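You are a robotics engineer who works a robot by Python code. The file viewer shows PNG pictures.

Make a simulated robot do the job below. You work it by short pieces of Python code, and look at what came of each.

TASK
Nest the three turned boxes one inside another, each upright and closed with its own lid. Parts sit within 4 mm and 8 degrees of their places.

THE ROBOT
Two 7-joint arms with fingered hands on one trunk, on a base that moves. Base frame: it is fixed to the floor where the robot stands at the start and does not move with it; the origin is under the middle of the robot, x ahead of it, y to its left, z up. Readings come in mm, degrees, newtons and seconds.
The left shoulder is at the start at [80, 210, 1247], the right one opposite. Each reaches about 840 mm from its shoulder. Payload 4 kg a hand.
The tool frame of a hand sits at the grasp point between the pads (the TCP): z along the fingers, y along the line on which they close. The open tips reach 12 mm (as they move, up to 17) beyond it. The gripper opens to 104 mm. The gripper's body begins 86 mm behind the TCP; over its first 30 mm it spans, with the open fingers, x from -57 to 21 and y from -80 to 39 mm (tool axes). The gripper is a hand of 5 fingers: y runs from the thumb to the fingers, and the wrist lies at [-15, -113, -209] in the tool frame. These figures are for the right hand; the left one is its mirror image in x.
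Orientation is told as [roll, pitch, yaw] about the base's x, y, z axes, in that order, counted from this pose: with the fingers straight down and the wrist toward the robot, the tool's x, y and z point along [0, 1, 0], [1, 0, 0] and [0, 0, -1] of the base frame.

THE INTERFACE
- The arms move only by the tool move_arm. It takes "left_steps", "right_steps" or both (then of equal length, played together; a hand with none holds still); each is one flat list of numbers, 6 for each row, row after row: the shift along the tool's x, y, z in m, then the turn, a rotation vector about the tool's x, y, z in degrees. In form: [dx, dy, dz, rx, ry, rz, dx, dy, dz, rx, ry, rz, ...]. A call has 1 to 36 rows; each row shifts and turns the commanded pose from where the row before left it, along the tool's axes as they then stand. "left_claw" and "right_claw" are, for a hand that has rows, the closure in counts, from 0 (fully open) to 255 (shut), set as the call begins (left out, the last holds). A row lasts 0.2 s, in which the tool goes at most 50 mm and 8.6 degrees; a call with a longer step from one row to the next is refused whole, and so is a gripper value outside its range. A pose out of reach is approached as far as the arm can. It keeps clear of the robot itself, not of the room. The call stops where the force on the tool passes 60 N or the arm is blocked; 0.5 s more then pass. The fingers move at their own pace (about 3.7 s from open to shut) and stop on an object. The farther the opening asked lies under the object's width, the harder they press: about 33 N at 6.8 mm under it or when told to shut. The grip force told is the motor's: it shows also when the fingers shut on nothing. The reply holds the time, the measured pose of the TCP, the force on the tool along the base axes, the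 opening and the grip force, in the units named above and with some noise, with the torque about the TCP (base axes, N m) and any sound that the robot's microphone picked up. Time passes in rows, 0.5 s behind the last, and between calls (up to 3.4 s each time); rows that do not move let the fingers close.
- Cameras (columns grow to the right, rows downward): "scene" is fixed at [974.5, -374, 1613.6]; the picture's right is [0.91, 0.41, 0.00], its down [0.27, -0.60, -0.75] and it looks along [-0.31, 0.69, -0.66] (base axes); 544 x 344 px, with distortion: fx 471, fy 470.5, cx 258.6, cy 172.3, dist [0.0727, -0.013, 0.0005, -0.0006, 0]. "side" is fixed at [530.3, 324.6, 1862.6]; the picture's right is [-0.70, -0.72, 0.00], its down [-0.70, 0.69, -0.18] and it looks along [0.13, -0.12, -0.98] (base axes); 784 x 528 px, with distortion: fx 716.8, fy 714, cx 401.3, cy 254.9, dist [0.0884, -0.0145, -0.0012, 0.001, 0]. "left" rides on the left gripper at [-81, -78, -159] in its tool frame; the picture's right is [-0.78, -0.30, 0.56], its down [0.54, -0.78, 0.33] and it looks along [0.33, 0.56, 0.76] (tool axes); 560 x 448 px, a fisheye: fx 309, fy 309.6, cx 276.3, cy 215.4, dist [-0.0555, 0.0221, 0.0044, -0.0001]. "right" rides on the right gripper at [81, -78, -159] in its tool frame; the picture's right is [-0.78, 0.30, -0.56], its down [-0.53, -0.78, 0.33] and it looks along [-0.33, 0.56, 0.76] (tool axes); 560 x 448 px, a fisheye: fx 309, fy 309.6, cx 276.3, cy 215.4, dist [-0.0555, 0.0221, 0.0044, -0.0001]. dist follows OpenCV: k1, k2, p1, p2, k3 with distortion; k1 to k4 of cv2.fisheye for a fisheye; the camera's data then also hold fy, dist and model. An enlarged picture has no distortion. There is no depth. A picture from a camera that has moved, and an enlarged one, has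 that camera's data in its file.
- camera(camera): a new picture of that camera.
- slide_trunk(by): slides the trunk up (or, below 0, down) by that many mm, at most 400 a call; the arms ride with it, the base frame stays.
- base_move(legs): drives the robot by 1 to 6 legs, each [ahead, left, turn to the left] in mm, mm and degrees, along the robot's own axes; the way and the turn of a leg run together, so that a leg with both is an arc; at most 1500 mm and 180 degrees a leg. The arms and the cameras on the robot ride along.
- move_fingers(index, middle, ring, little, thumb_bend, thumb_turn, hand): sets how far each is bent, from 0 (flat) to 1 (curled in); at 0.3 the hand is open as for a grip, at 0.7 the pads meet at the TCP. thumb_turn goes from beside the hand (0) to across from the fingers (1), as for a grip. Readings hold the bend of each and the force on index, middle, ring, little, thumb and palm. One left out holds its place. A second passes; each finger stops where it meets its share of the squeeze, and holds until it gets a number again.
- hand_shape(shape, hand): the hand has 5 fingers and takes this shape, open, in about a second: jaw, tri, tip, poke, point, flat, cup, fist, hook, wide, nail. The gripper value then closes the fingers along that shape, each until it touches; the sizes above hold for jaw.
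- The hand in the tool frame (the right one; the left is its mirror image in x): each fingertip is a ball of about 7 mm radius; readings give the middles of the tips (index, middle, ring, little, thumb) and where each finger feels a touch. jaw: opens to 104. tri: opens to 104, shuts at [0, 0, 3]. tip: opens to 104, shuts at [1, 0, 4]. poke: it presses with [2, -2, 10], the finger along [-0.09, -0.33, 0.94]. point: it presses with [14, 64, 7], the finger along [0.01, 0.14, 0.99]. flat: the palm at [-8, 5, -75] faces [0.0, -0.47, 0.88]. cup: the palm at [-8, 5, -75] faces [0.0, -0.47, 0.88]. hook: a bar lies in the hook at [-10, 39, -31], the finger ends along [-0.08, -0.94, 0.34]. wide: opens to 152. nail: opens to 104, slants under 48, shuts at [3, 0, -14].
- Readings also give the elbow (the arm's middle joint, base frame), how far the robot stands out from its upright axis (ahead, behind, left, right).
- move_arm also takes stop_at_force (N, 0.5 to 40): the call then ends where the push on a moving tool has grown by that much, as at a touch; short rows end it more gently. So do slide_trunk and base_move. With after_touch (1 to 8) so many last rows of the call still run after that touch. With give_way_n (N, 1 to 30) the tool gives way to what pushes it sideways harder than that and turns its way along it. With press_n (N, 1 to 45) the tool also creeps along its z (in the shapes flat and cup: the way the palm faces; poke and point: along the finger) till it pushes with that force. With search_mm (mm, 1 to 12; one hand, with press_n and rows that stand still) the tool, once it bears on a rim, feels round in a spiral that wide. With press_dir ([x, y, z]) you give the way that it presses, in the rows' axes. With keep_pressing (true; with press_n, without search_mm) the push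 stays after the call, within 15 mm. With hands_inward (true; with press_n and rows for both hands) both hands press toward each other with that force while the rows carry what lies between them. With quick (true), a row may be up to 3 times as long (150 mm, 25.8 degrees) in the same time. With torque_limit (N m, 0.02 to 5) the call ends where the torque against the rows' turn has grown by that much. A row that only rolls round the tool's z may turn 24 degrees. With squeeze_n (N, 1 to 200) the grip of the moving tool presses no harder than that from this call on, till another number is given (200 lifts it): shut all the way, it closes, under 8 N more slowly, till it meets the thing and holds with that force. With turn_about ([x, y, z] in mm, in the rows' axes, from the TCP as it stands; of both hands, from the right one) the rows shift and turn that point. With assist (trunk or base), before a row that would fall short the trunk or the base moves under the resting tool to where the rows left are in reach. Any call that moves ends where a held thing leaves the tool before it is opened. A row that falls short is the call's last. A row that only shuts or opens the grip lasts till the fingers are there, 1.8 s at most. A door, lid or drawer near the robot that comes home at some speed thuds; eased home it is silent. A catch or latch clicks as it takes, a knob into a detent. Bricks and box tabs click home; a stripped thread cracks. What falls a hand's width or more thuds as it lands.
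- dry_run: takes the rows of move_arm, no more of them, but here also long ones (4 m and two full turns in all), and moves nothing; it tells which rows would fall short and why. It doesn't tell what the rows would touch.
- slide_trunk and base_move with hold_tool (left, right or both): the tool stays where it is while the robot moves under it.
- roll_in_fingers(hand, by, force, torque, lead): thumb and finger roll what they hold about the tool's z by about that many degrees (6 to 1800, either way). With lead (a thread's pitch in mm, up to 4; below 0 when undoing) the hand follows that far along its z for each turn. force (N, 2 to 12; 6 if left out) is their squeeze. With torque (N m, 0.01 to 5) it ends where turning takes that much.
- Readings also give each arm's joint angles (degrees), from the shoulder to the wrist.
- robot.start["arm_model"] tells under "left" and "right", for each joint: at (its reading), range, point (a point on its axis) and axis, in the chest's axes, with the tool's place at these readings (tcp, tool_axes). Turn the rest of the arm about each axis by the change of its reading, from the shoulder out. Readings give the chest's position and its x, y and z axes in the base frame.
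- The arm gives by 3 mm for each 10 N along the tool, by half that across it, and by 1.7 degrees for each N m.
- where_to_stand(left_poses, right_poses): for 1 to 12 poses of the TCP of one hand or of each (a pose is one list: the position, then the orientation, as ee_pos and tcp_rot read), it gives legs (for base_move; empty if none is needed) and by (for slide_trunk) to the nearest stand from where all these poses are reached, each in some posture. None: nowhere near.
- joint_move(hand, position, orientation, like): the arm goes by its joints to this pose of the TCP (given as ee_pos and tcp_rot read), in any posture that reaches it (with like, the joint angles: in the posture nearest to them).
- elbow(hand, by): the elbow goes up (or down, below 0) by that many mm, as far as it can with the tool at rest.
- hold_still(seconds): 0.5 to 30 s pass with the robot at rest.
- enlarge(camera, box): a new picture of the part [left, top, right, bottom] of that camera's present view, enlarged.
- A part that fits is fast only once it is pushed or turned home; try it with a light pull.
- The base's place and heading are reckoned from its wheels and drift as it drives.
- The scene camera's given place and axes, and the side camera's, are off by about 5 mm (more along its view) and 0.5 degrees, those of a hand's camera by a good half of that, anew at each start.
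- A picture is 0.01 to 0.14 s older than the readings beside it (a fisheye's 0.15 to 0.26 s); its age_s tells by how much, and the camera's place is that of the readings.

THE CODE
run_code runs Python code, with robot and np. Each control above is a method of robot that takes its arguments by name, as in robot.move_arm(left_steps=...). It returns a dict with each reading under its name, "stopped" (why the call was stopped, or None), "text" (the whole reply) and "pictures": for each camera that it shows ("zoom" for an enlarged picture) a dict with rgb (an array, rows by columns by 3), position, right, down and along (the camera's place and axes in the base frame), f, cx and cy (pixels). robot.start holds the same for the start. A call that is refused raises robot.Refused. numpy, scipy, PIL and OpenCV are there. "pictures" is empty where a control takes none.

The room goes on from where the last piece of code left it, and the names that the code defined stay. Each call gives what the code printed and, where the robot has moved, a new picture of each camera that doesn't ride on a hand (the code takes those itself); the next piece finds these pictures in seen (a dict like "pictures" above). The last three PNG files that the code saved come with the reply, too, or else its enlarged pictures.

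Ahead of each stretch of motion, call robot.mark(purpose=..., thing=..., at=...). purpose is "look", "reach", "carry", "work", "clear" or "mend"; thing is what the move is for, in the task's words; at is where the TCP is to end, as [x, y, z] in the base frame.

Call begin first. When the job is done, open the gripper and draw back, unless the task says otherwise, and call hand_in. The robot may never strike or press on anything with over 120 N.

Request:
begin()

```text
The code runs in /workdir/runs/start0.
clock: 0.0
left_ee_pos: [387.9, 307.2, 1174.6]
left_tcp_rot: [0.0, 0.0, 0.0]
left_contact_force: [0.7, 0.1, -0.3]
left_wrist_torque: [0.0, -0.04, 0.0]
left_opening: 104.1
left_grip_force: 0.1
left_shape: jaw
left_bend: [0.3, 0.3, 0.3, 0.3, 0.3, 0.97]
left_finger forces: [0.0, 0.0, 0.1, 0.0, 0.0, 0.0]
left_fingertips: [[-5.9, 57.5, 2.7], [11.0, 58.2, 3.7], [27.6, 60.3, -0.3], [43.2, 57.5, -18.2], [0.6, -58.4, 1.7]]
left_joint angles: [67.7, 73.4, -36.5, 121.2, 73.0, -115.3, 31.3]
left_elbow: [174.7, 476.3, 1145.8]
right_ee_pos: [514.4, -43.3, 1133.8]
right_tcp_rot: [-0.1, 0.0, 0.1]
right_contact_force: [-0.1, 0.0, 0.3]
right_wrist_torque: [0.04, -0.01, -0.01]
right_opening: 103.7
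right_grip_force: 0.1
right_shape: jaw
right_bend: [0.3, 0.3, 0.3, 0.3, 0.3, 0.97]
right_finger forces: [0.1, 0.1, 0.0, 0.0, 0.0, 0.0]
right_fingertips: [[5.7, 58.5, 3.1], [-11.6, 58.7, 4.0], [-28.2, 59.5, -0.2], [-43.5, 56.5, -18.9], [0.3, -59.0, 2.0]]
right_joint angles: [-43.5, 59.8, 23.6, 97.8, -37.6, -111.6, -3.3]
right_elbow: [256.8, -29.4, 1079.1]
trunk travel left (down, up): [-622.0, 218.0]
robot x, y, heading: [-2.4, -1.5, -0.0]
stands out: [590.0, 270.0, 553.0, 299.0]
chest position: [2.8, 3.0, 1247.4]
chest axes: [[1.0, 0.0, -0.0023], [0.0, 1.0, -0.0015], [0.0023, 0.0015, 1.0]]
at 0 s; pictures: scene, side
```

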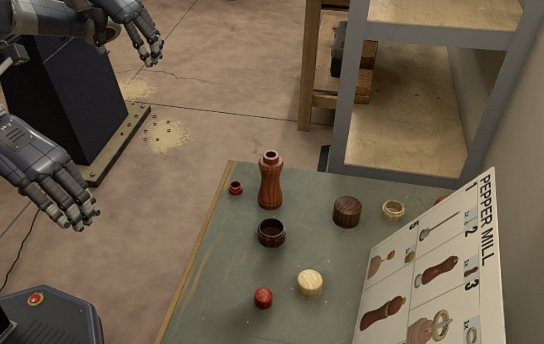

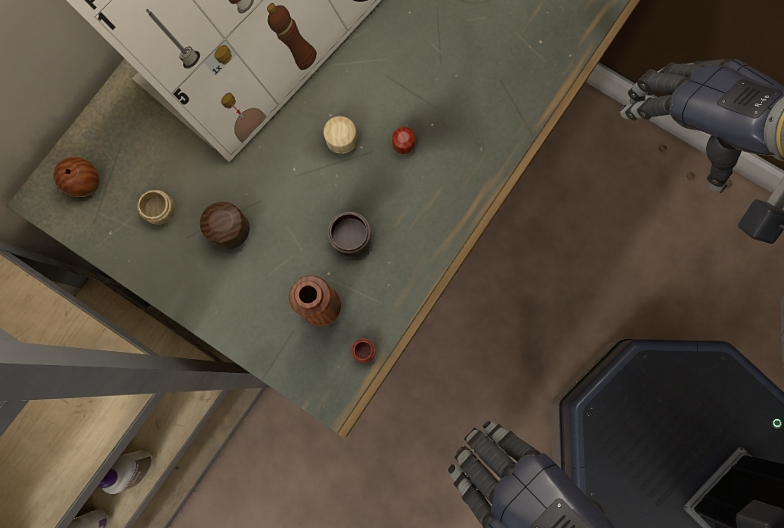

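```python
import numpy as np, cv2
from PIL import Image
print(robot.start.keys())
for k,v in robot.start['pictures'].items():
    print(k,{a:(b if a!='rgb' else b.shape) for a,b in v.items()})
print(robot.start['arm_model'])
z1=robot.enlarge(camera='side',box=[270,190,410,380])
z2=robot.enlarge(camera='scene',box=[210,130,440,320])
z3=robot.enlarge(camera='side',box=[30,90,430,280])
print({a:(b if a!='rgb' else b.shape) for a,b in z1['pictures']['zoom'].items()})
```

```text
dict_keys(['stopped', 'text', 'clock', 'left_ee_pos', 'left_tcp_rot', 'left_contact_force', 'left_wrist_torque', 'left_opening', 'left_grip_force', 'left_shape', 'left_bend', 'left_finger forces', 'left_fingertips', 'left_joint angles', 'left_elbow', 'right_ee_pos', 'right_tcp_rot', 'right_contact_force', 'right_wrist_torque', 'right_opening', 'right_grip_force', 'right_shape', 'right_bend', 'right_finger forces', 'right_fingertips', 'right_joint angles', 'right_elbow', 'trunk travel left (down, up)', 'robot x, y, heading', 'stands out', 'chest position', 'chest axes', 'pictures', 'arm_model'])
scene {'position': array([ 974.5, -374. , 1613.6]), 'right': array([0.9136, 0.4066, 0.    ]), 'down': array([ 0.2671, -0.6002, -0.754 ]), 'along': array([-0.3066,  0.6888, -0.6569]), 'f': 471.0, 'cx': 258.6, 'cy': 172.3, 'fy': 470.5, 'dist': array([ 0.0727, -0.013 ,  0.0005, -0.0006,  0.    ]), 'model': 'radial', 'age_s': 0.108, 'rgb': (344, 544, 3)}
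right {'position': array([ 436.6,   35.9, 1293.2]), 'right': array([ 0.2977, -0.7756,  0.5567]), 'down': array([-0.777 , -0.5356, -0.3306]), 'along': array([ 0.5546, -0.3341, -0.7621]), 'f': 309.0, 'cx': 276.3, 'cy': 215.4, 'fy': 309.6, 'dist': array([-0.0555,  0.0221,  0.0044, -0.0001]), 'model': 'fisheye', 'age_s': 0.191, 'rgb': (448, 560, 3)}
left {'position': array([ 309.4,  225.9, 1334.3]), 'right': array([-0.296 , -0.7758, -0.5574]), 'down': array([-0.7763,  0.5353, -0.3329]), 'along': array([ 0.5566,  0.3342, -0.7606]), 'f': 309.0, 'cx': 276.3, 'cy': 215.4, 'fy': 309.6, 'dist': array([-0.0555,  0.0221,  0.0044, -0.0001]), 'model': 'fisheye', 'age_s': 0.248, 'rgb': (448, 560, 3)}
side {'position': array([ 530.3,  324.6, 1862.6]), 'right': array([-0.698 , -0.7161,  0.    ]), 'down': array([-0.7048,  0.6871, -0.1764]), 'along': array([ 0.1263, -0.1231, -0.9843]), 'f': 716.8, 'cx': 401.3, 'cy': 254.9, 'fy': 714.0, 'dist': array([ 0.0884, -0.0145, -0.0012,  0.001 ,  0.    ]), 'model': 'radial', 'age_s': 0.109, 'rgb': (528, 784, 3)}
{'left': {'at': [67.68, 73.41, -36.5, 121.2, 72.99, -115.35, 31.31], 'range': [[-107.0, 107.0], [-66.0, 124.0], [-147.0, 147.0], [2.0, 147.0], [-164.0, 164.0], [-115.0, 115.0], [-172.0, 172.0]], 'point': [[77.0, 208.1, 70.6], [77.1, 208.2, 0.6], [109.9, 288.0, -24.9], [173.8, 474.6, -99.8], [195.0, 414.2, -25.5], [267.4, 317.9, 139.1], [309.8, 318.1, 83.4]], 'axis': [[-0.0023, -0.0015, 1.0], [0.9251, -0.3797, 0.0016], [-0.3646, -0.887, 0.2833], [0.6805, -0.4615, -0.5692], [-0.3548, 0.4721, -0.807], [-0.414, -0.8533, -0.3171], [-0.6057, -0.0019, 0.7957]], 'slides': [False, False, False, False, False, False, False], 'tcp': [381.9, 303.5, -69.6], 'tool_axes': [[0.0006, 1.0, 0.0028], [1.0, -0.0006, 0.0048], [0.0049, 0.0028, -1.0]]}, 'right': {'at':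 [-43.48, 59.8, 23.58, 97.8, -37.62, -111.59, -3.3], 'range': [[-107.0, 107.0], [-66.0, 124.0], [-147.0, 147.0], [2.0, 147.0], [-164.0, 164.0], [-115.0, 115.0], [-172.0, 172.0]], 'point': [[77.0, -211.9, 70.0], [77.1, -211.8, 0.0], [133.7, -158.2, -45.1], [253.5, -33.7, -166.1], [289.0, -50.9, -76.3], [394.5, -62.2, 97.9], [436.8, -62.1, 42.2]], 'axis': [[0.0023, 0.0015, -1.0], [0.6881, -0.7257, 0.0005], [0.6283, 0.5954, -0.5007], [0.4854, -0.803, -0.3457], [0.517, -0.0552, 0.8542], [-0.0459, -0.9983, -0.0368], [0.6046, 0.0015, -0.7965]], 'slides': [False, False, False, False, False, False, False], 'tcp': [508.7, -46.8, -110.9], 'tool_axes': [[0.0001, 1.0, 0.002], [1.0, -0.0001, 0.0035], [0.0035, 0.002, -1.0]]}}
{'position': array([ 530.3,  324.6, 1862.6]), 'right': array([-0.698 , -0.7161,  0.    ]), 'down': array([-0.7048,  0.6871, -0.1764]), 'along': array([ 0.1263, -0.1231, -0.9843]), 'f': 1983.9, 'cx': 561.1, 'cy': 180.0, 'age_s': 0.109, 'rgb': (527, 784, 3)}
at 0 s; pictures: 002_zoom.png, 003_zoom.png, 004_zoom.png
```

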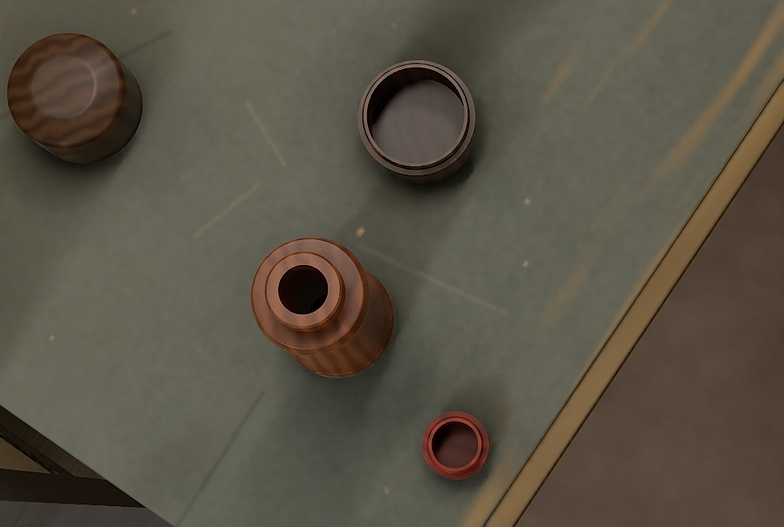

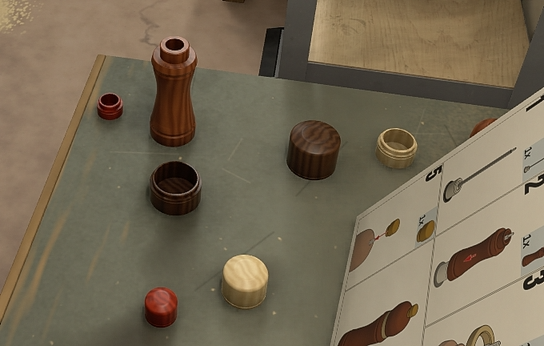

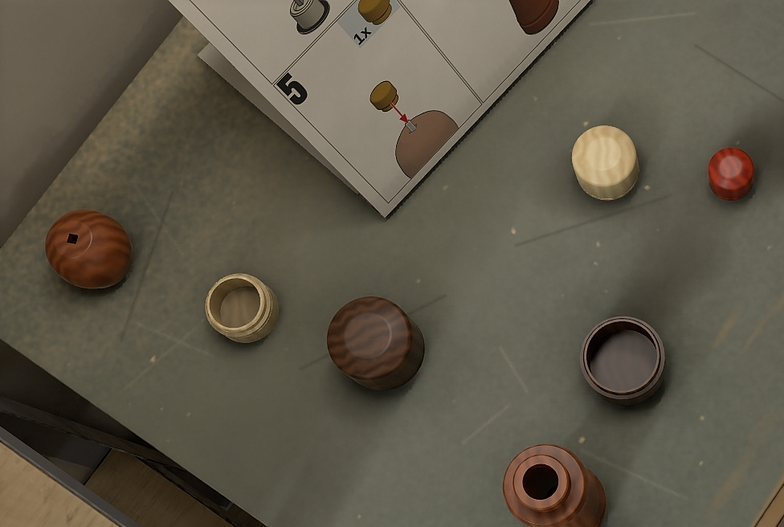

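```python
px={'side':{'Lb':(349,233),'Ll':(224,224),'Mb':(155,206),'Ml':(340,134),'Sb':(363,350),'Sl':(403,140)},
    'scene':{'Lb':(271,232),'Ll':(347,211),'Mb':(393,210),'Ml':(310,282),'Sb':(235,187),'Sl':(263,298)}}
Z={}
for cam in px:
    tiles=[]
    for k,(u,v) in px[cam].items():
        w,h=(48,32) if cam=='side' else (38,24)
        z=robot.enlarge(camera=cam,box=[u-w,v-h,u+w,v+h])['pictures']['zoom']
        Z[cam,k]=z
        print(cam,k,z['f'],z['cx'],z['cy'],z['rgb'].shape)
        tiles.append(z['rgb'])
    im=np.vstack([np.hstack(tiles[i:i+2]) for i in (0,2,4)])
    Image.fromarray(im).save(f'{cam}_tiles.png')
Image.fromarray(np.hstack([robot.start['pictures']['left']['rgb'],robot.start['pictures']['right']['rgb']])).save('hands.png')
```

```text
side Lb 5859.8 819.2 442.9 (527, 784, 3)
side Ll 5895.1 1841.5 517.3 (527, 784, 3)
side Mb 5902.8 2399.1 663.3 (527, 784, 3)
side Ml 5870.0 892.5 1253.0 (527, 784, 3)
side Sb 5859.8 704.6 -515.6 (527, 784, 3)
side Sl 5864.9 378.3 1203.7 (527, 784, 3)
scene Lb 3374.2 183.2 -254.3 (346, 544, 3)
scene Ll 3388.5 -361.4 -105.2 (346, 544, 3)
scene Mb 3394.3 -689.6 -97.6 (346, 544, 3)
scene Ml 3388.9 -96.3 -613.0 (346, 544, 3)
scene Sb 3377.8 440.9 67.3 (346, 544, 3)
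scene Sl 3385.2 240.1 -726.0 (346, 544, 3)
at 0 s; pictures: side_tiles.png, scene_tiles.png, hands.png
```

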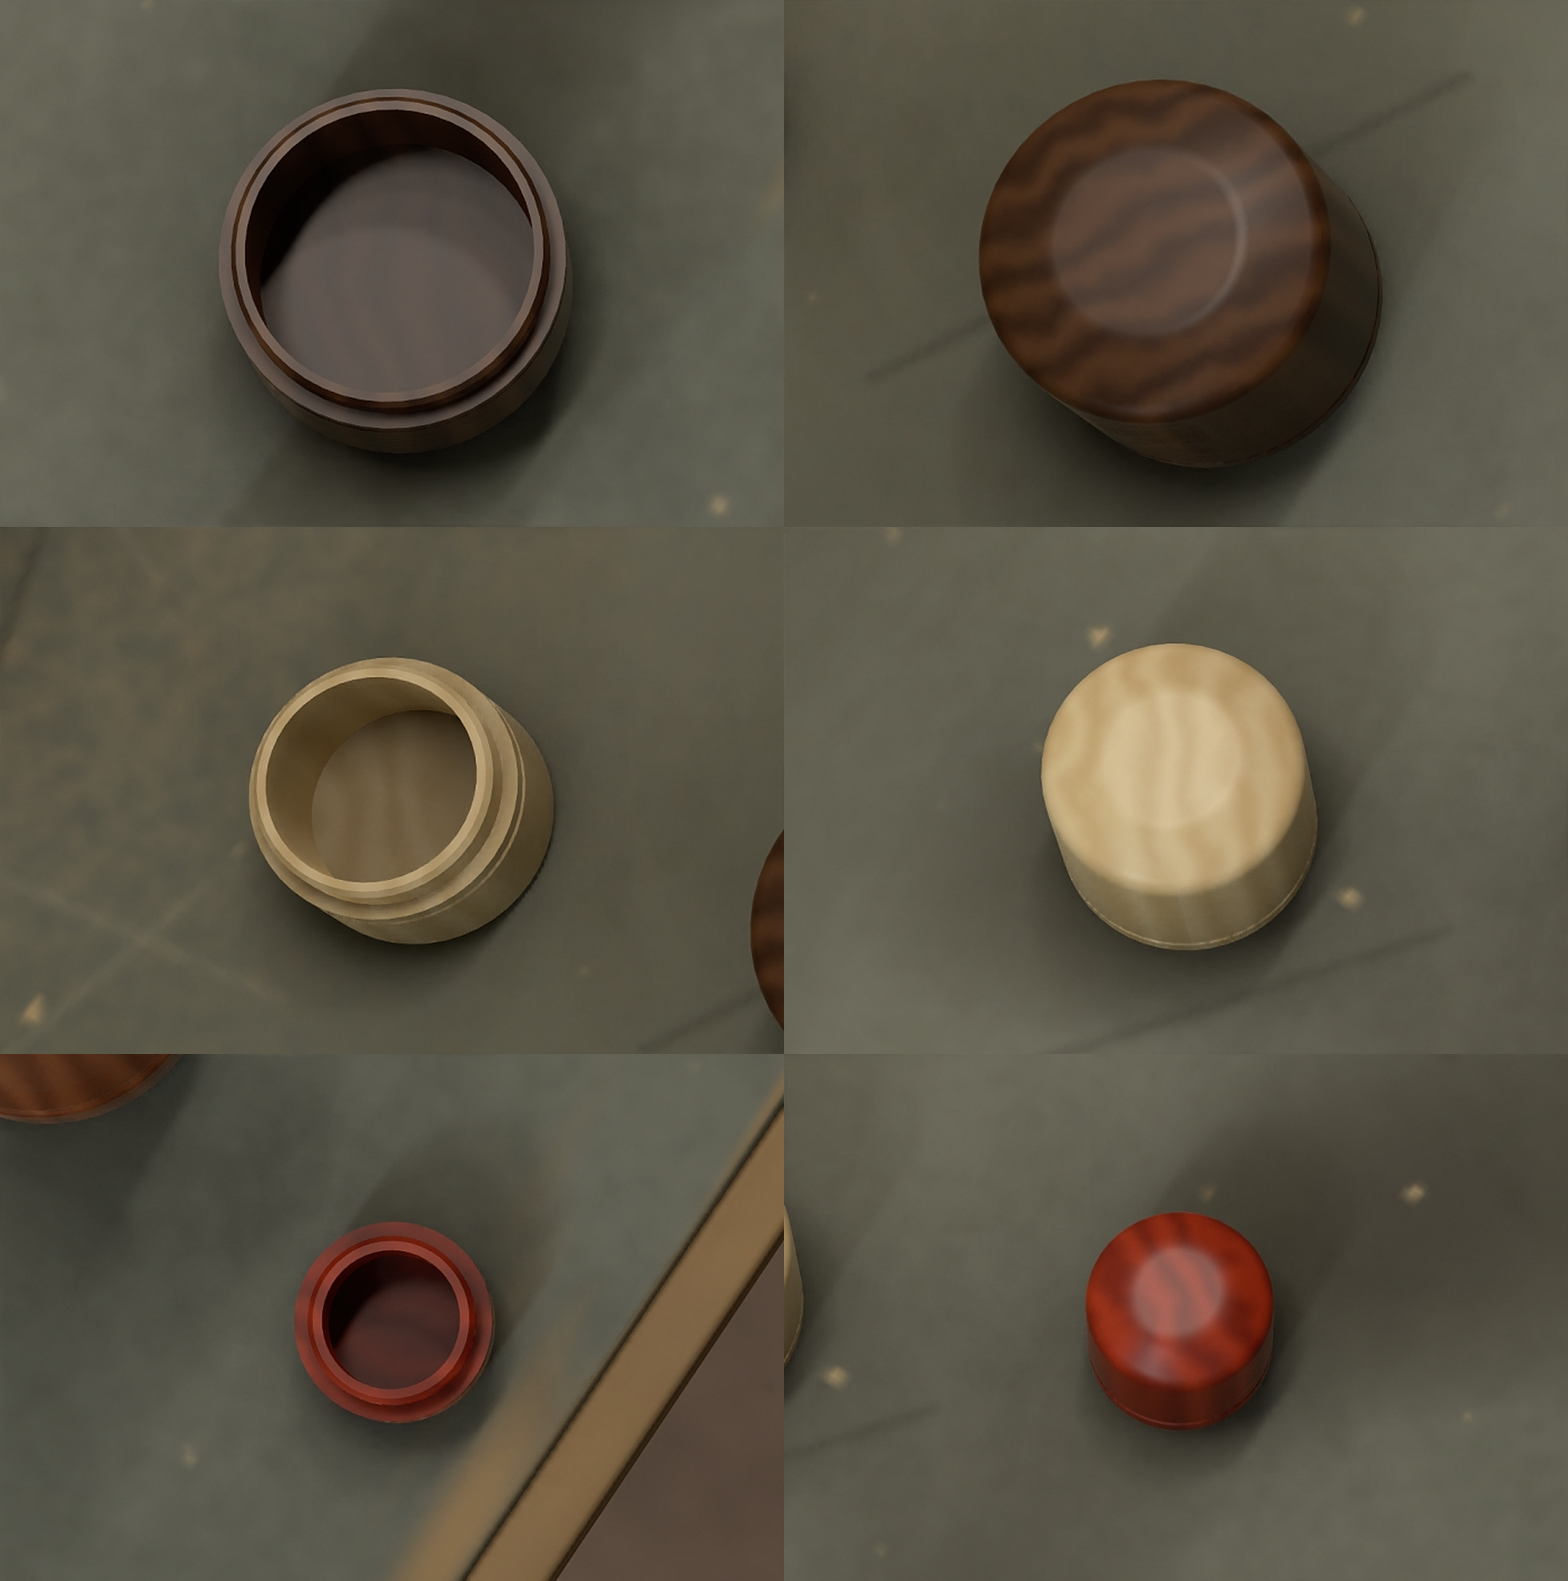

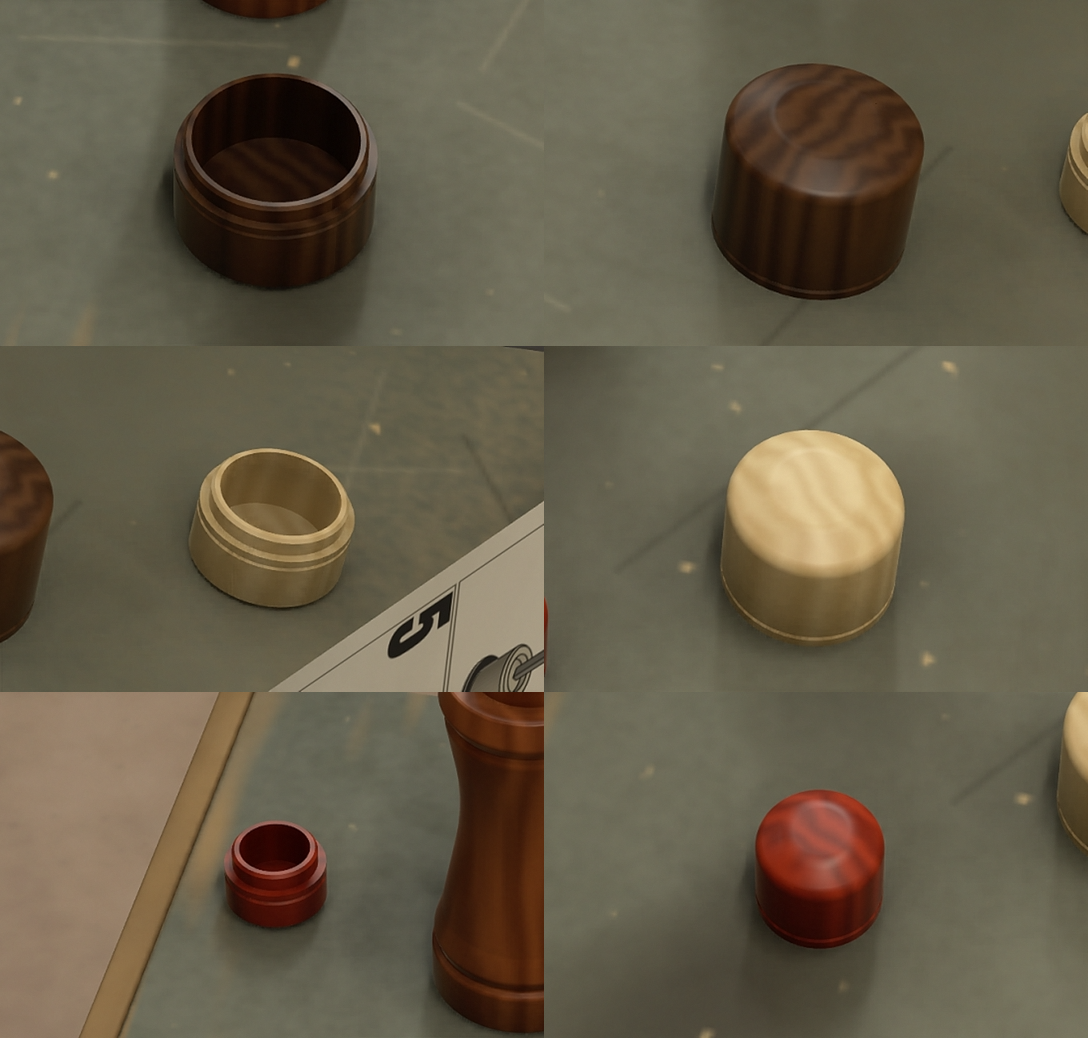

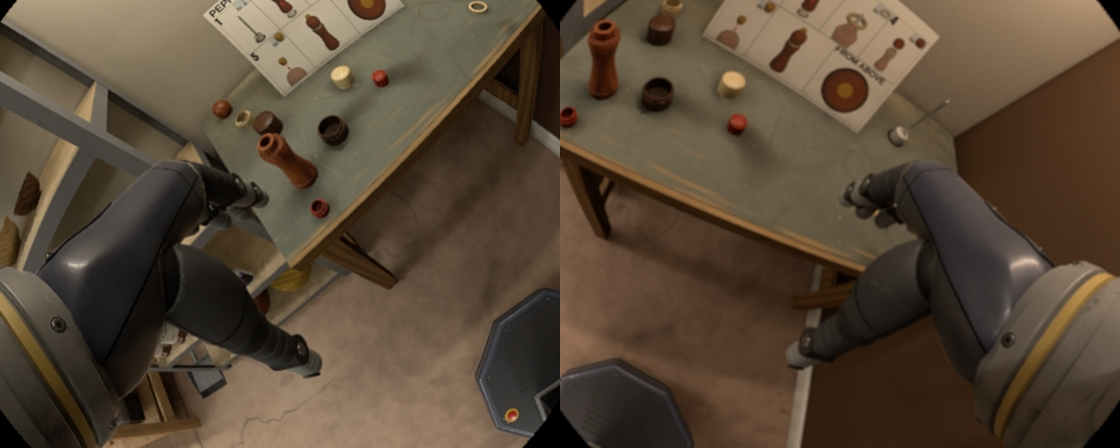

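```python
from scipy.optimize import least_squares
from scipy.spatial.transform import Rotation as Rot
def camR(c): 
    M=np.array([c['right'],c['down'],c['along']],float); U,_,Vt=np.linalg.svd(M); return U@Vt
def proj(c,P):
    P=np.atleast_2d(np.array(P,float)); q=(P-c['position'])@camR(c).T
    fx=c['f'];fy=c.get('fy',fx); m=c.get('model')
    if m=='fisheye':
        r=np.hypot(q[:,0],q[:,1]); th=np.arctan2(r,q[:,2]);k=c['dist']
        td=th*(1+k[0]*th**2+k[1]*th**4+k[2]*th**6+k[3]*th**8)
        x=q[:,0]/r*td;y=q[:,1]/r*td
    else:
        x=q[:,0]/q[:,2];y=q[:,1]/q[:,2]
        if m=='radial':
            k1,k2,p1,p2,k3=c['dist'];r2=x*x+y*y;s=1+k1*r2+k2*r2**2+k3*r2**3
            x,y=x*s+2*p1*x*y+p2*(r2+2*x*x),y*s+p1*(r2+2*y*y)+2*p2*x*y
    return np.c_[fx*x+c['cx'],fy*y+c['cy']]
def ray(c,uv):
    uv=np.atleast_2d(np.array(uv,float));fx=c['f'];fy=c.get('fy',fx);m=c.get('model')
    K=np.array([[fx,0,c['cx']],[0,fy,c['cy']],[0,0,1]])
    if m=='fisheye': n=cv2.fisheye.undistortPoints(uv[:,None,:],K,np.array(c['dist'],float))[:,0]
    elif m=='radial': n=cv2.undistortPoints(uv[:,None,:],K,np.array(c['dist'],float))[:,0]
    else: n=np.c_[(uv[:,0]-c['cx'])/fx,(uv[:,1]-c['cy'])/fy]
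    d=np.c_[n,np.ones(len(n))]@camR(c); return d/np.linalg.norm(d,axis=1)[:,None]
def tri(obs):
    A=np.zeros((3,3));b=np.zeros(3);L=[]
    for c,uv in obs:
        d=ray(c,uv)[0];M=np.eye(3)-np.outer(d,d);A+=M;b+=M@c['position'];L.append((M,c['position']))
    P=np.linalg.solve(A,b);return P,[float(np.linalg.norm(M@(P-p))) for M,p in L]
def onz(c,uv,z):
    d=ray(c,uv);t=(z-c['position'][2])/d[:,2];return c['position']+d*t[:,None]
np.set_printoptions(precision=1,suppress=True,linewidth=160)
cen={'Lb':((389,251),(276,139)),'Ll':((1148-784,240),(826-544,122)),'Mb':((371,780-527),(279,493-346)),'Ml':((1171-784,759-527),(817-544,487-346)),'Sb':((394,1319-1054),(275,848-692)),'Sl':((1179-784,1292-1054),(821-544,834-692))}
for k,(a,b) in cen.items():
    P,e=tri([(Z['side',k],a),(Z['scene',k],b)])
    d=np.linalg.norm(P-Z['side',k]['position'])
    print(k,P,e,'mm/px side',(P-Z['side',k]['position'])@Z['side',k]['along']/Z['side',k]['f'])
# table specks
for k,a,b in [('Ml',(1100-784,636-527),(927-544,659-346)),('Ml',(1350-784,898-527),(687-544,567-346)),('Lb',(719,505),(52,174)),('Sl',(835-784,1376-1054),(1024-544,799-692)),('Mb',(35,1010-527),(374,429-346))]:
    print(tri([(Z['side',k],a),(Z['scene',k],b)]))
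S=robot.start['pictures']
print('mill top',tri([(S['side'],(308,294)),(S['scene'],(271,155))]))
print('corner',tri([(S['side'],(344,437)),(S['scene'],(229,160))]))
```

```text
Lb [730.8 233.5 893.9] [2.15965061238042, 2.159650612380303] mm/px side 0.16895650816965255
Ll [858.6 348.7 908.2] [1.3242744185401336, 1.3242744185400548] mm/px side 0.16588599590374245
Mb [946.6 400.2 889.9] [0.9264718636153935, 0.9264718636154881] mm/px side 0.16953272917037665
Ml [844.6 143.1 900.1] [2.6458847797942187, 2.6458847797942706] mm/px side 0.1719560783351507
Sb [599.8 331.9 880.9] [2.153771160250453, 2.153771160250443] mm/px side 0.16625028720943996
Sl [777.8  83.4 889.8] [3.041029173463016, 3.0410291734630315] mm/px side 0.17364838979754205
(array([881.7, 129.6, 864.9]), [2.6528870404933187, 2.652887040493254])
(array([815.3, 131.4, 864. ]), [2.7302188818753477, 2.730218881875503])
(array([664.9, 220.7, 862.1]), [2.241466897778985, 2.2414668977790346])
(array([815.5, 131.5, 864.1]), [2.7397555990938387, 2.7397555990940847])
(array([967.5, 470.6, 862.6]), [0.5482984304897454, 0.5482984304896126])
mill top (array([687. , 331.9, 997.3]), [1.4442767372924254, 1.4442767372925946])
corner (array([533.9, 430.7, 858. ]), [0.817233858018244, 0.8172338580183087])
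at 0 s; pictures: none, as the robot has not moved
```

```python
P0={k:tri([(Z['side',k],a),(Z['scene',k],b)])[0] for k,(a,b) in cen.items()}
for cam in ('left','right'):
    tiles=[]
    for k,P in P0.items():
        u,v=proj(S[cam],P-[0,0,10])[0]
        w,h=30,24
        box=[max(0,u-w),max(0,v-h),u+w,v+h]
        try:
            z=robot.enlarge(camera=cam,box=[int(b) for b in box])['pictures']['zoom']
        except Exception as e:
            print(e); tiles.append(np.zeros_like(tiles[-1])); continue
        Z[cam,k]=z
        print(cam,k,{a:(b if a!='rgb' else b.shape) for a,b in z.items()},proj(z,P))
        tiles.append(z['rgb'])
    im=np.vstack([np.hstack(tiles[i:i+2]) for i in (0,2,4)])
    Image.fromarray(im).save(f'{cam}_tiles.png')
```

```text
left Lb {'position': array([ 309.4,  225.9, 1334.3]), 'right': array([-0.3, -0.8, -0.6]), 'down': array([-0.8,  0.5, -0.3]), 'along': array([ 0.6,  0.3, -0.8]), 'f': 2089.0, 'cx': -161.7, 'cy': 916.3, 'age_s': 0.248, 'rgb': (560, 560, 3)} [[257.6 271.9]]
left Ll {'position': array([ 309.4,  225.9, 1334.3]), 'right': array([-0.3, -0.8, -0.6]), 'down': array([-0.8,  0.5, -0.3]), 'along': array([ 0.6,  0.3, -0.8]), 'f': 2089.0, 'cx': 333.0, 'cy': 956.0, 'age_s': 0.248, 'rgb': (560, 560, 3)} [[269.9 274.8]]
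left Mb {'position': array([ 309.4,  225.9, 1334.3]), 'right': array([-0.3, -0.8, -0.6]), 'down': array([-0.8,  0.5, -0.3]), 'along': array([ 0.6,  0.3, -0.8]), 'f': 2089.0, 'cx': 487.0, 'cy': 983.1, 'age_s': 0.248, 'rgb': (560, 560, 3)} [[275.3 278.1]]
left Ml {'position': array([ 309.4,  225.9, 1334.3]), 'right': array([-0.3, -0.8, -0.6]), 'down': array([-0.8,  0.5, -0.3]), 'along': array([ 0.6,  0.3, -0.8]), 'f': 2089.0, 'cx': -262.9, 'cy': 1371.3, 'age_s': 0.248, 'rgb': (560, 560, 3)} [[251.3 274.5]]
left Sb {'position': array([ 309.4,  225.9, 1334.3]), 'right': array([-0.3, -0.8, -0.6]), 'down': array([-0.8,  0.5, -0.3]), 'along': array([ 0.6,  0.3, -0.8]), 'f': 2089.0, 'cx': -64.6, 'cy': 338.6, 'age_s': 0.248, 'rgb': (560, 560, 3)} [[261.4 270.3]]
left Sl {'position': array([ 309.4,  225.9, 1334.3]), 'right': array([-0.3, -0.8, -0.6]), 'down': array([-0.8,  0.5, -0.3]), 'along': array([ 0.6,  0.3, -0.8]), 'f': 2021.7, 'cx': -552.1, 'cy': 1347.4, 'age_s': 0.248, 'rgb': (560, 560, 3)} [[253.6 276.6]]
right Lb {'position': array([ 436.6,   35.9, 1293.2]), 'right': array([ 0.3, -0.8,  0.6]), 'down': array([-0.8, -0.5, -0.3]), 'along': array([ 0.6, -0.3, -0.8]), 'f': 1495.7, 'cx': 1392.4, 'cy': 1039.9, 'age_s': 0.191, 'rgb': (560, 560, 3)} [[319.6 285.6]]
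right Ll {'position': array([ 436.6,   35.9, 1293.2]), 'right': array([ 0.3, -0.8,  0.6]), 'down': array([-0.8, -0.5, -0.3]), 'along': array([ 0.6, -0.3, -0.8]), 'f': 1214.6, 'cx': 1276.6, 'cy': 1354.5, 'age_s': 0.191, 'rgb': (560, 560, 3)} [[325.2 297.3]]
right Mb {'position': array([ 436.6,   35.9, 1293.2]), 'right': array([ 0.3, -0.8,  0.6]), 'down': array([-0.8, -0.5, -0.3]), 'along': array([ 0.6, -0.3, -0.8]), 'f': 1344.9, 'cx': 1313.9, 'cy': 1518.7, 'age_s': 0.191, 'rgb': (560, 560, 3)} [[294.3 203.7]]
right Ml {'position': array([ 436.6,   35.9, 1293.2]), 'right': array([ 0.3, -0.8,  0.6]), 'down': array([-0.8, -0.5, -0.3]), 'along': array([ 0.6, -0.3, -0.8]), 'f': 2089.0, 'cx': 1084.8, 'cy': 1320.9, 'age_s': 0.191, 'rgb': (560, 560, 3)} [[315.3 278.5]]
right Sb {'position': array([ 436.6,   35.9, 1293.2]), 'right': array([ 0.3, -0.8,  0.6]), 'down': array([-0.8, -0.5, -0.3]), 'along': array([ 0.6, -0.3, -0.8]), 'f': 1455.8, 'cx': 2095.4, 'cy': 959.1, 'age_s': 0.191, 'rgb': (560, 560, 3)} [[141.2 249.8]]
right Sl {'position': array([ 436.6,   35.9, 1293.2]), 'right': array([ 0.3, -0.8,  0.6]), 'down': array([-0.8, -0.5, -0.3]), 'along': array([ 0.6, -0.3, -0.8]), 'f': 2089.0, 'cx': 1005.9, 'cy': 959.3, 'age_s': 0.191, 'rgb': (560, 560, 3)} [[311.4 276.3]]
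at 0 s; pictures: left_tiles.png, right_tiles.png
```

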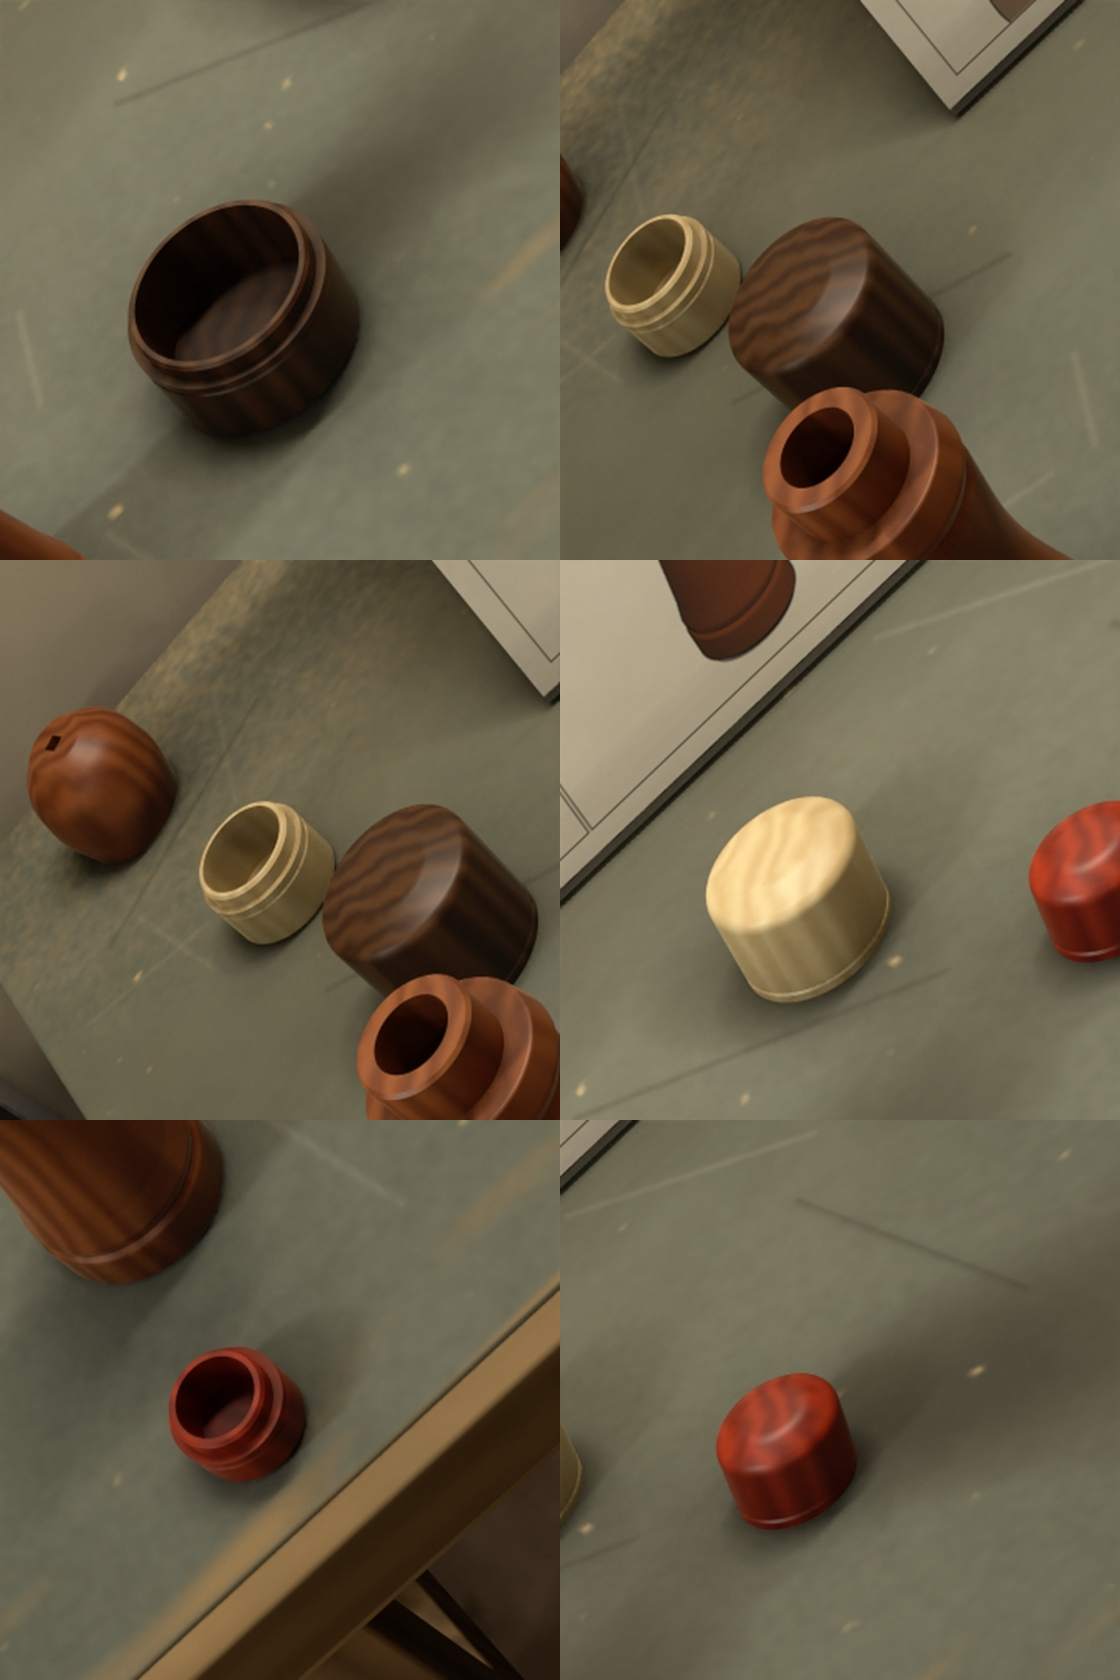

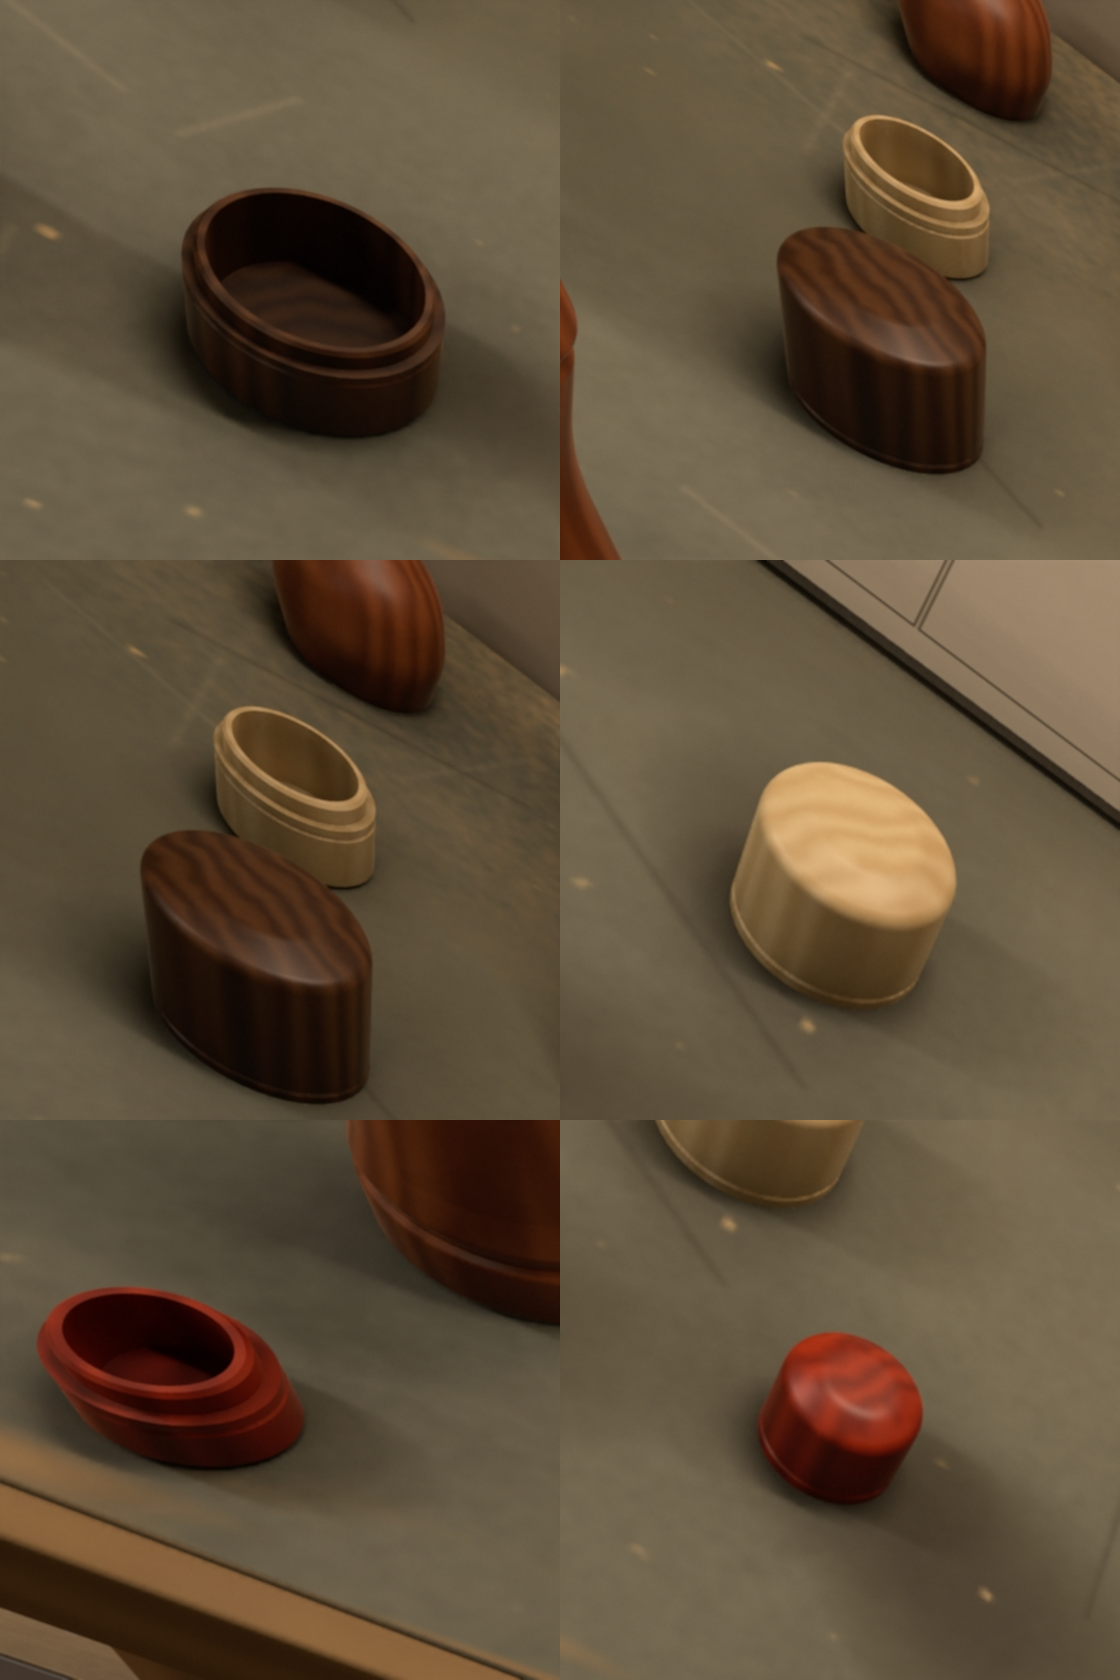

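```python
def speck(c,uv,r=14):
    g=c['rgb'].astype(float); g=cv2.GaussianBlur(g[...,0],(0,0),1.2)
    u,v=uv
    for it in range(2):
        u0,v0=int(round(u)),int(round(v)); 
        x0,x1,y0,y1=max(0,u0-r),min(g.shape[1],u0+r+1),max(0,v0-r),min(g.shape[0],v0+r+1)
        p=g[y0:y1,x0:x1]; b=np.percentile(p,25); w=np.clip(p-(b+0.5*(p.max()-b)),0,None)
        yy,xx=np.mgrid[y0:y1,x0:x1]; u=(w*xx).sum()/w.sum(); v=(w*yy).sum()/w.sum()
    return np.array([u,v])
Z['side','z1']=z1['pictures']['zoom']
SP={'A':[('side','Ml',(566,371)),('scene','Ml',(143,221)),('left','Ml',(335,401)),('right','Ml',(248,465))],
'B':[('side','Lb',(719,505)),('scene','Lb',(52,174)),('left','Lb',(404,470)),('right','Lb',(193,511))],
'C':[('side','z1',(360,232)),('scene','Lb',(293,62)),('left','Lb',(116,512)),('right','Lb',(47,232))],
'D':[('side','Mb',(35,483)),('scene','Mb',(374,83)),('left','Mb',(137,416)),('right','Mb',(136,91))],
'E':[('side','Sl',(629,138)),('left','Sl',(416,251)),('right','Sl',(426,474))],
'F':[('side','Ml',(316,109)),('scene','Ml',(383,313))],
'G':[('side','Sb',(189,402)),('left','Sb',(118,360)),('scene','Sb',(299,70))]}
del SP['G'][2]
SP={k:[(c,t,speck(Z[c,t],uv)) for c,t,uv in v] for k,v in SP.items()}
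for k,v in SP.items(): print(k,[o[2] for o in v],tri([(Z[c,t],uv) for c,t,uv in v]))
# inner-rim edge points by radial search
def edges(c,pts,nrm,sr=6,sig=1.0,minm=2.0):
    g=cv2.GaussianBlur(c['rgb'].astype(np.float32),(0,0),sig)
    s=np.arange(-sr,sr+0.01,0.25)
    X=(pts[:,0,None]+nrm[:,0,None]*s).astype(np.float32);Y=(pts[:,1,None]+nrm[:,1,None]*s).astype(np.float32)
    pr=cv2.remap(g,X,Y,cv2.INTER_CUBIC,borderMode=cv2.BORDER_REPLICATE)
    d=np.linalg.norm(pr[:,4:]-pr[:,:-4],axis=2); ss=s[2:-2]
    i=d.argmax(1); m=d.max(1); ok=(m>minm)&(i>0)&(i<len(ss)-1)
    return pts+nrm*ss[i][:,None],ok,m
def circ(x,y,z,r,n=72):
    a=np.linspace(0,2*np.pi,n,endpoint=False);return np.c_[x+r*np.cos(a),y+r*np.sin(a),np.full(n,z)]
def normals(p):
    t=np.roll(p,-1,0)-np.roll(p,1,0);n=np.c_[t[:,1],-t[:,0]];n/=np.linalg.norm(n,axis=1)[:,None]
    return n*np.sign(((p-p.mean(0))*n).sum(1))[:,None]
rin={'Lb':24.4,'Mb':17.9,'Sb':11.5}
c0={('left','Lb'):(216,283),('left','Mb'):(242,291),('left','Sb'):(214,275),('right','Lb'):(315,271),('right','Mb'):(293,194),('right','Sb'):(149,219)}
for k in rin: c0['side',k]=cen[k][0]; c0['scene',k]=cen[k][1]
RIM={};tiles=[]
for (cam,k),uv in c0.items():
    c=Z[cam,k];p=proj(c,circ(*P0[k],rin[k]));p+=np.array(uv)-(p.max(0)+p.min(0))/2
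    for sr in (4,2.5):
        e,ok,m=edges(c,p,normals(p),sr)
        n=normals(p);q=p-p.mean(0)
        A=np.c_[n,(n*q).sum(1)];b=((e-p)*n).sum(1)
        x=least_squares(lambda x:(A@x-b)[ok],[0,0,0],loss='cauchy',f_scale=0.5).x
        p=p+x[:2]+q*x[2]
    res=((e-p)*n).sum(1);ok&=abs(res)<1.0
    RIM[cam,k]=e[ok];print(cam,k,ok.sum())
    im=np.clip(c['rgb']*1.5,0,255).astype(np.uint8)
    for a in e[ok]: cv2.circle(im,tuple(int(round(t)) for t in a),1,(0,255,0),-1)
    M=np.float32([[1,0,170-uv[0]],[0,1,170-uv[1]]]);tiles.append(cv2.warpAffine(im,M,(340,340)))
Image.fromarray(np.vstack([np.hstack(tiles[i:i+4]) for i in (0,4,8)])).save('rims.png')
```

```text
A [array([565.6, 369.9]), array([142.4, 221.1]), array([334.5, 400.5]), array([247.4, 465.5])] (array([816.4, 135.2, 864.7]), [6.1199646100611, 2.434158853816623, 7.754498338863355, 0.4349056906941853])
B [array([718.9, 505.3]), array([ 52.4, 174.3]), array([403.2, 469.2]), array([192.9, 511. ])] (array([666.5, 224.1, 864.1]), [5.77358915337171, 2.942819494129978, 7.619093332119348, 2.166817805544874])
C [array([360.1, 231.2]), array([293.1,  61.9]), array([115.9, 510.8]), array([ 47.9, 231.7])] (array([714.2, 295.4, 864.2]), [5.133537473476291, 3.154317334428519, 8.147146951740586, 2.469217831807762])
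D [array([ 32.6, 484.7]), array([375.6,  81.5]), array([137. , 416.8]), array([134.9,  90.8])] (array([968.1, 474.4, 865. ]), [4.2603148618015405, 3.4566666703812006, 9.614167563224981, 3.180047761221539])
E [array([630.4, 138. ]), array([416.9, 250.1]), array([426.2, 474.7])] (array([764.7,  40. , 871.9]), [5.330909255909138, 6.75572878424381, 1.6007233473990634])
F [array([314.7, 108.2]), array([383. , 313.2])] (array([881.8, 129.6, 864.9]), [2.5172343425919395, 2.517234342592151])
G [array([189.3, 402.3]), array([116.9, 360.4])] (array([603.4, 374.4, 880.2]), [4.159828601545319, 4.159828601545165])
left Lb 72
left Mb 72
left Sb 72
right Lb 72
right Mb 72
right Sb 69
side Lb 71
scene Lb 72
side Mb 72
scene Mb 72
side Sb 72
scene Sb 72
at 0 s; pictures: rims.png
```

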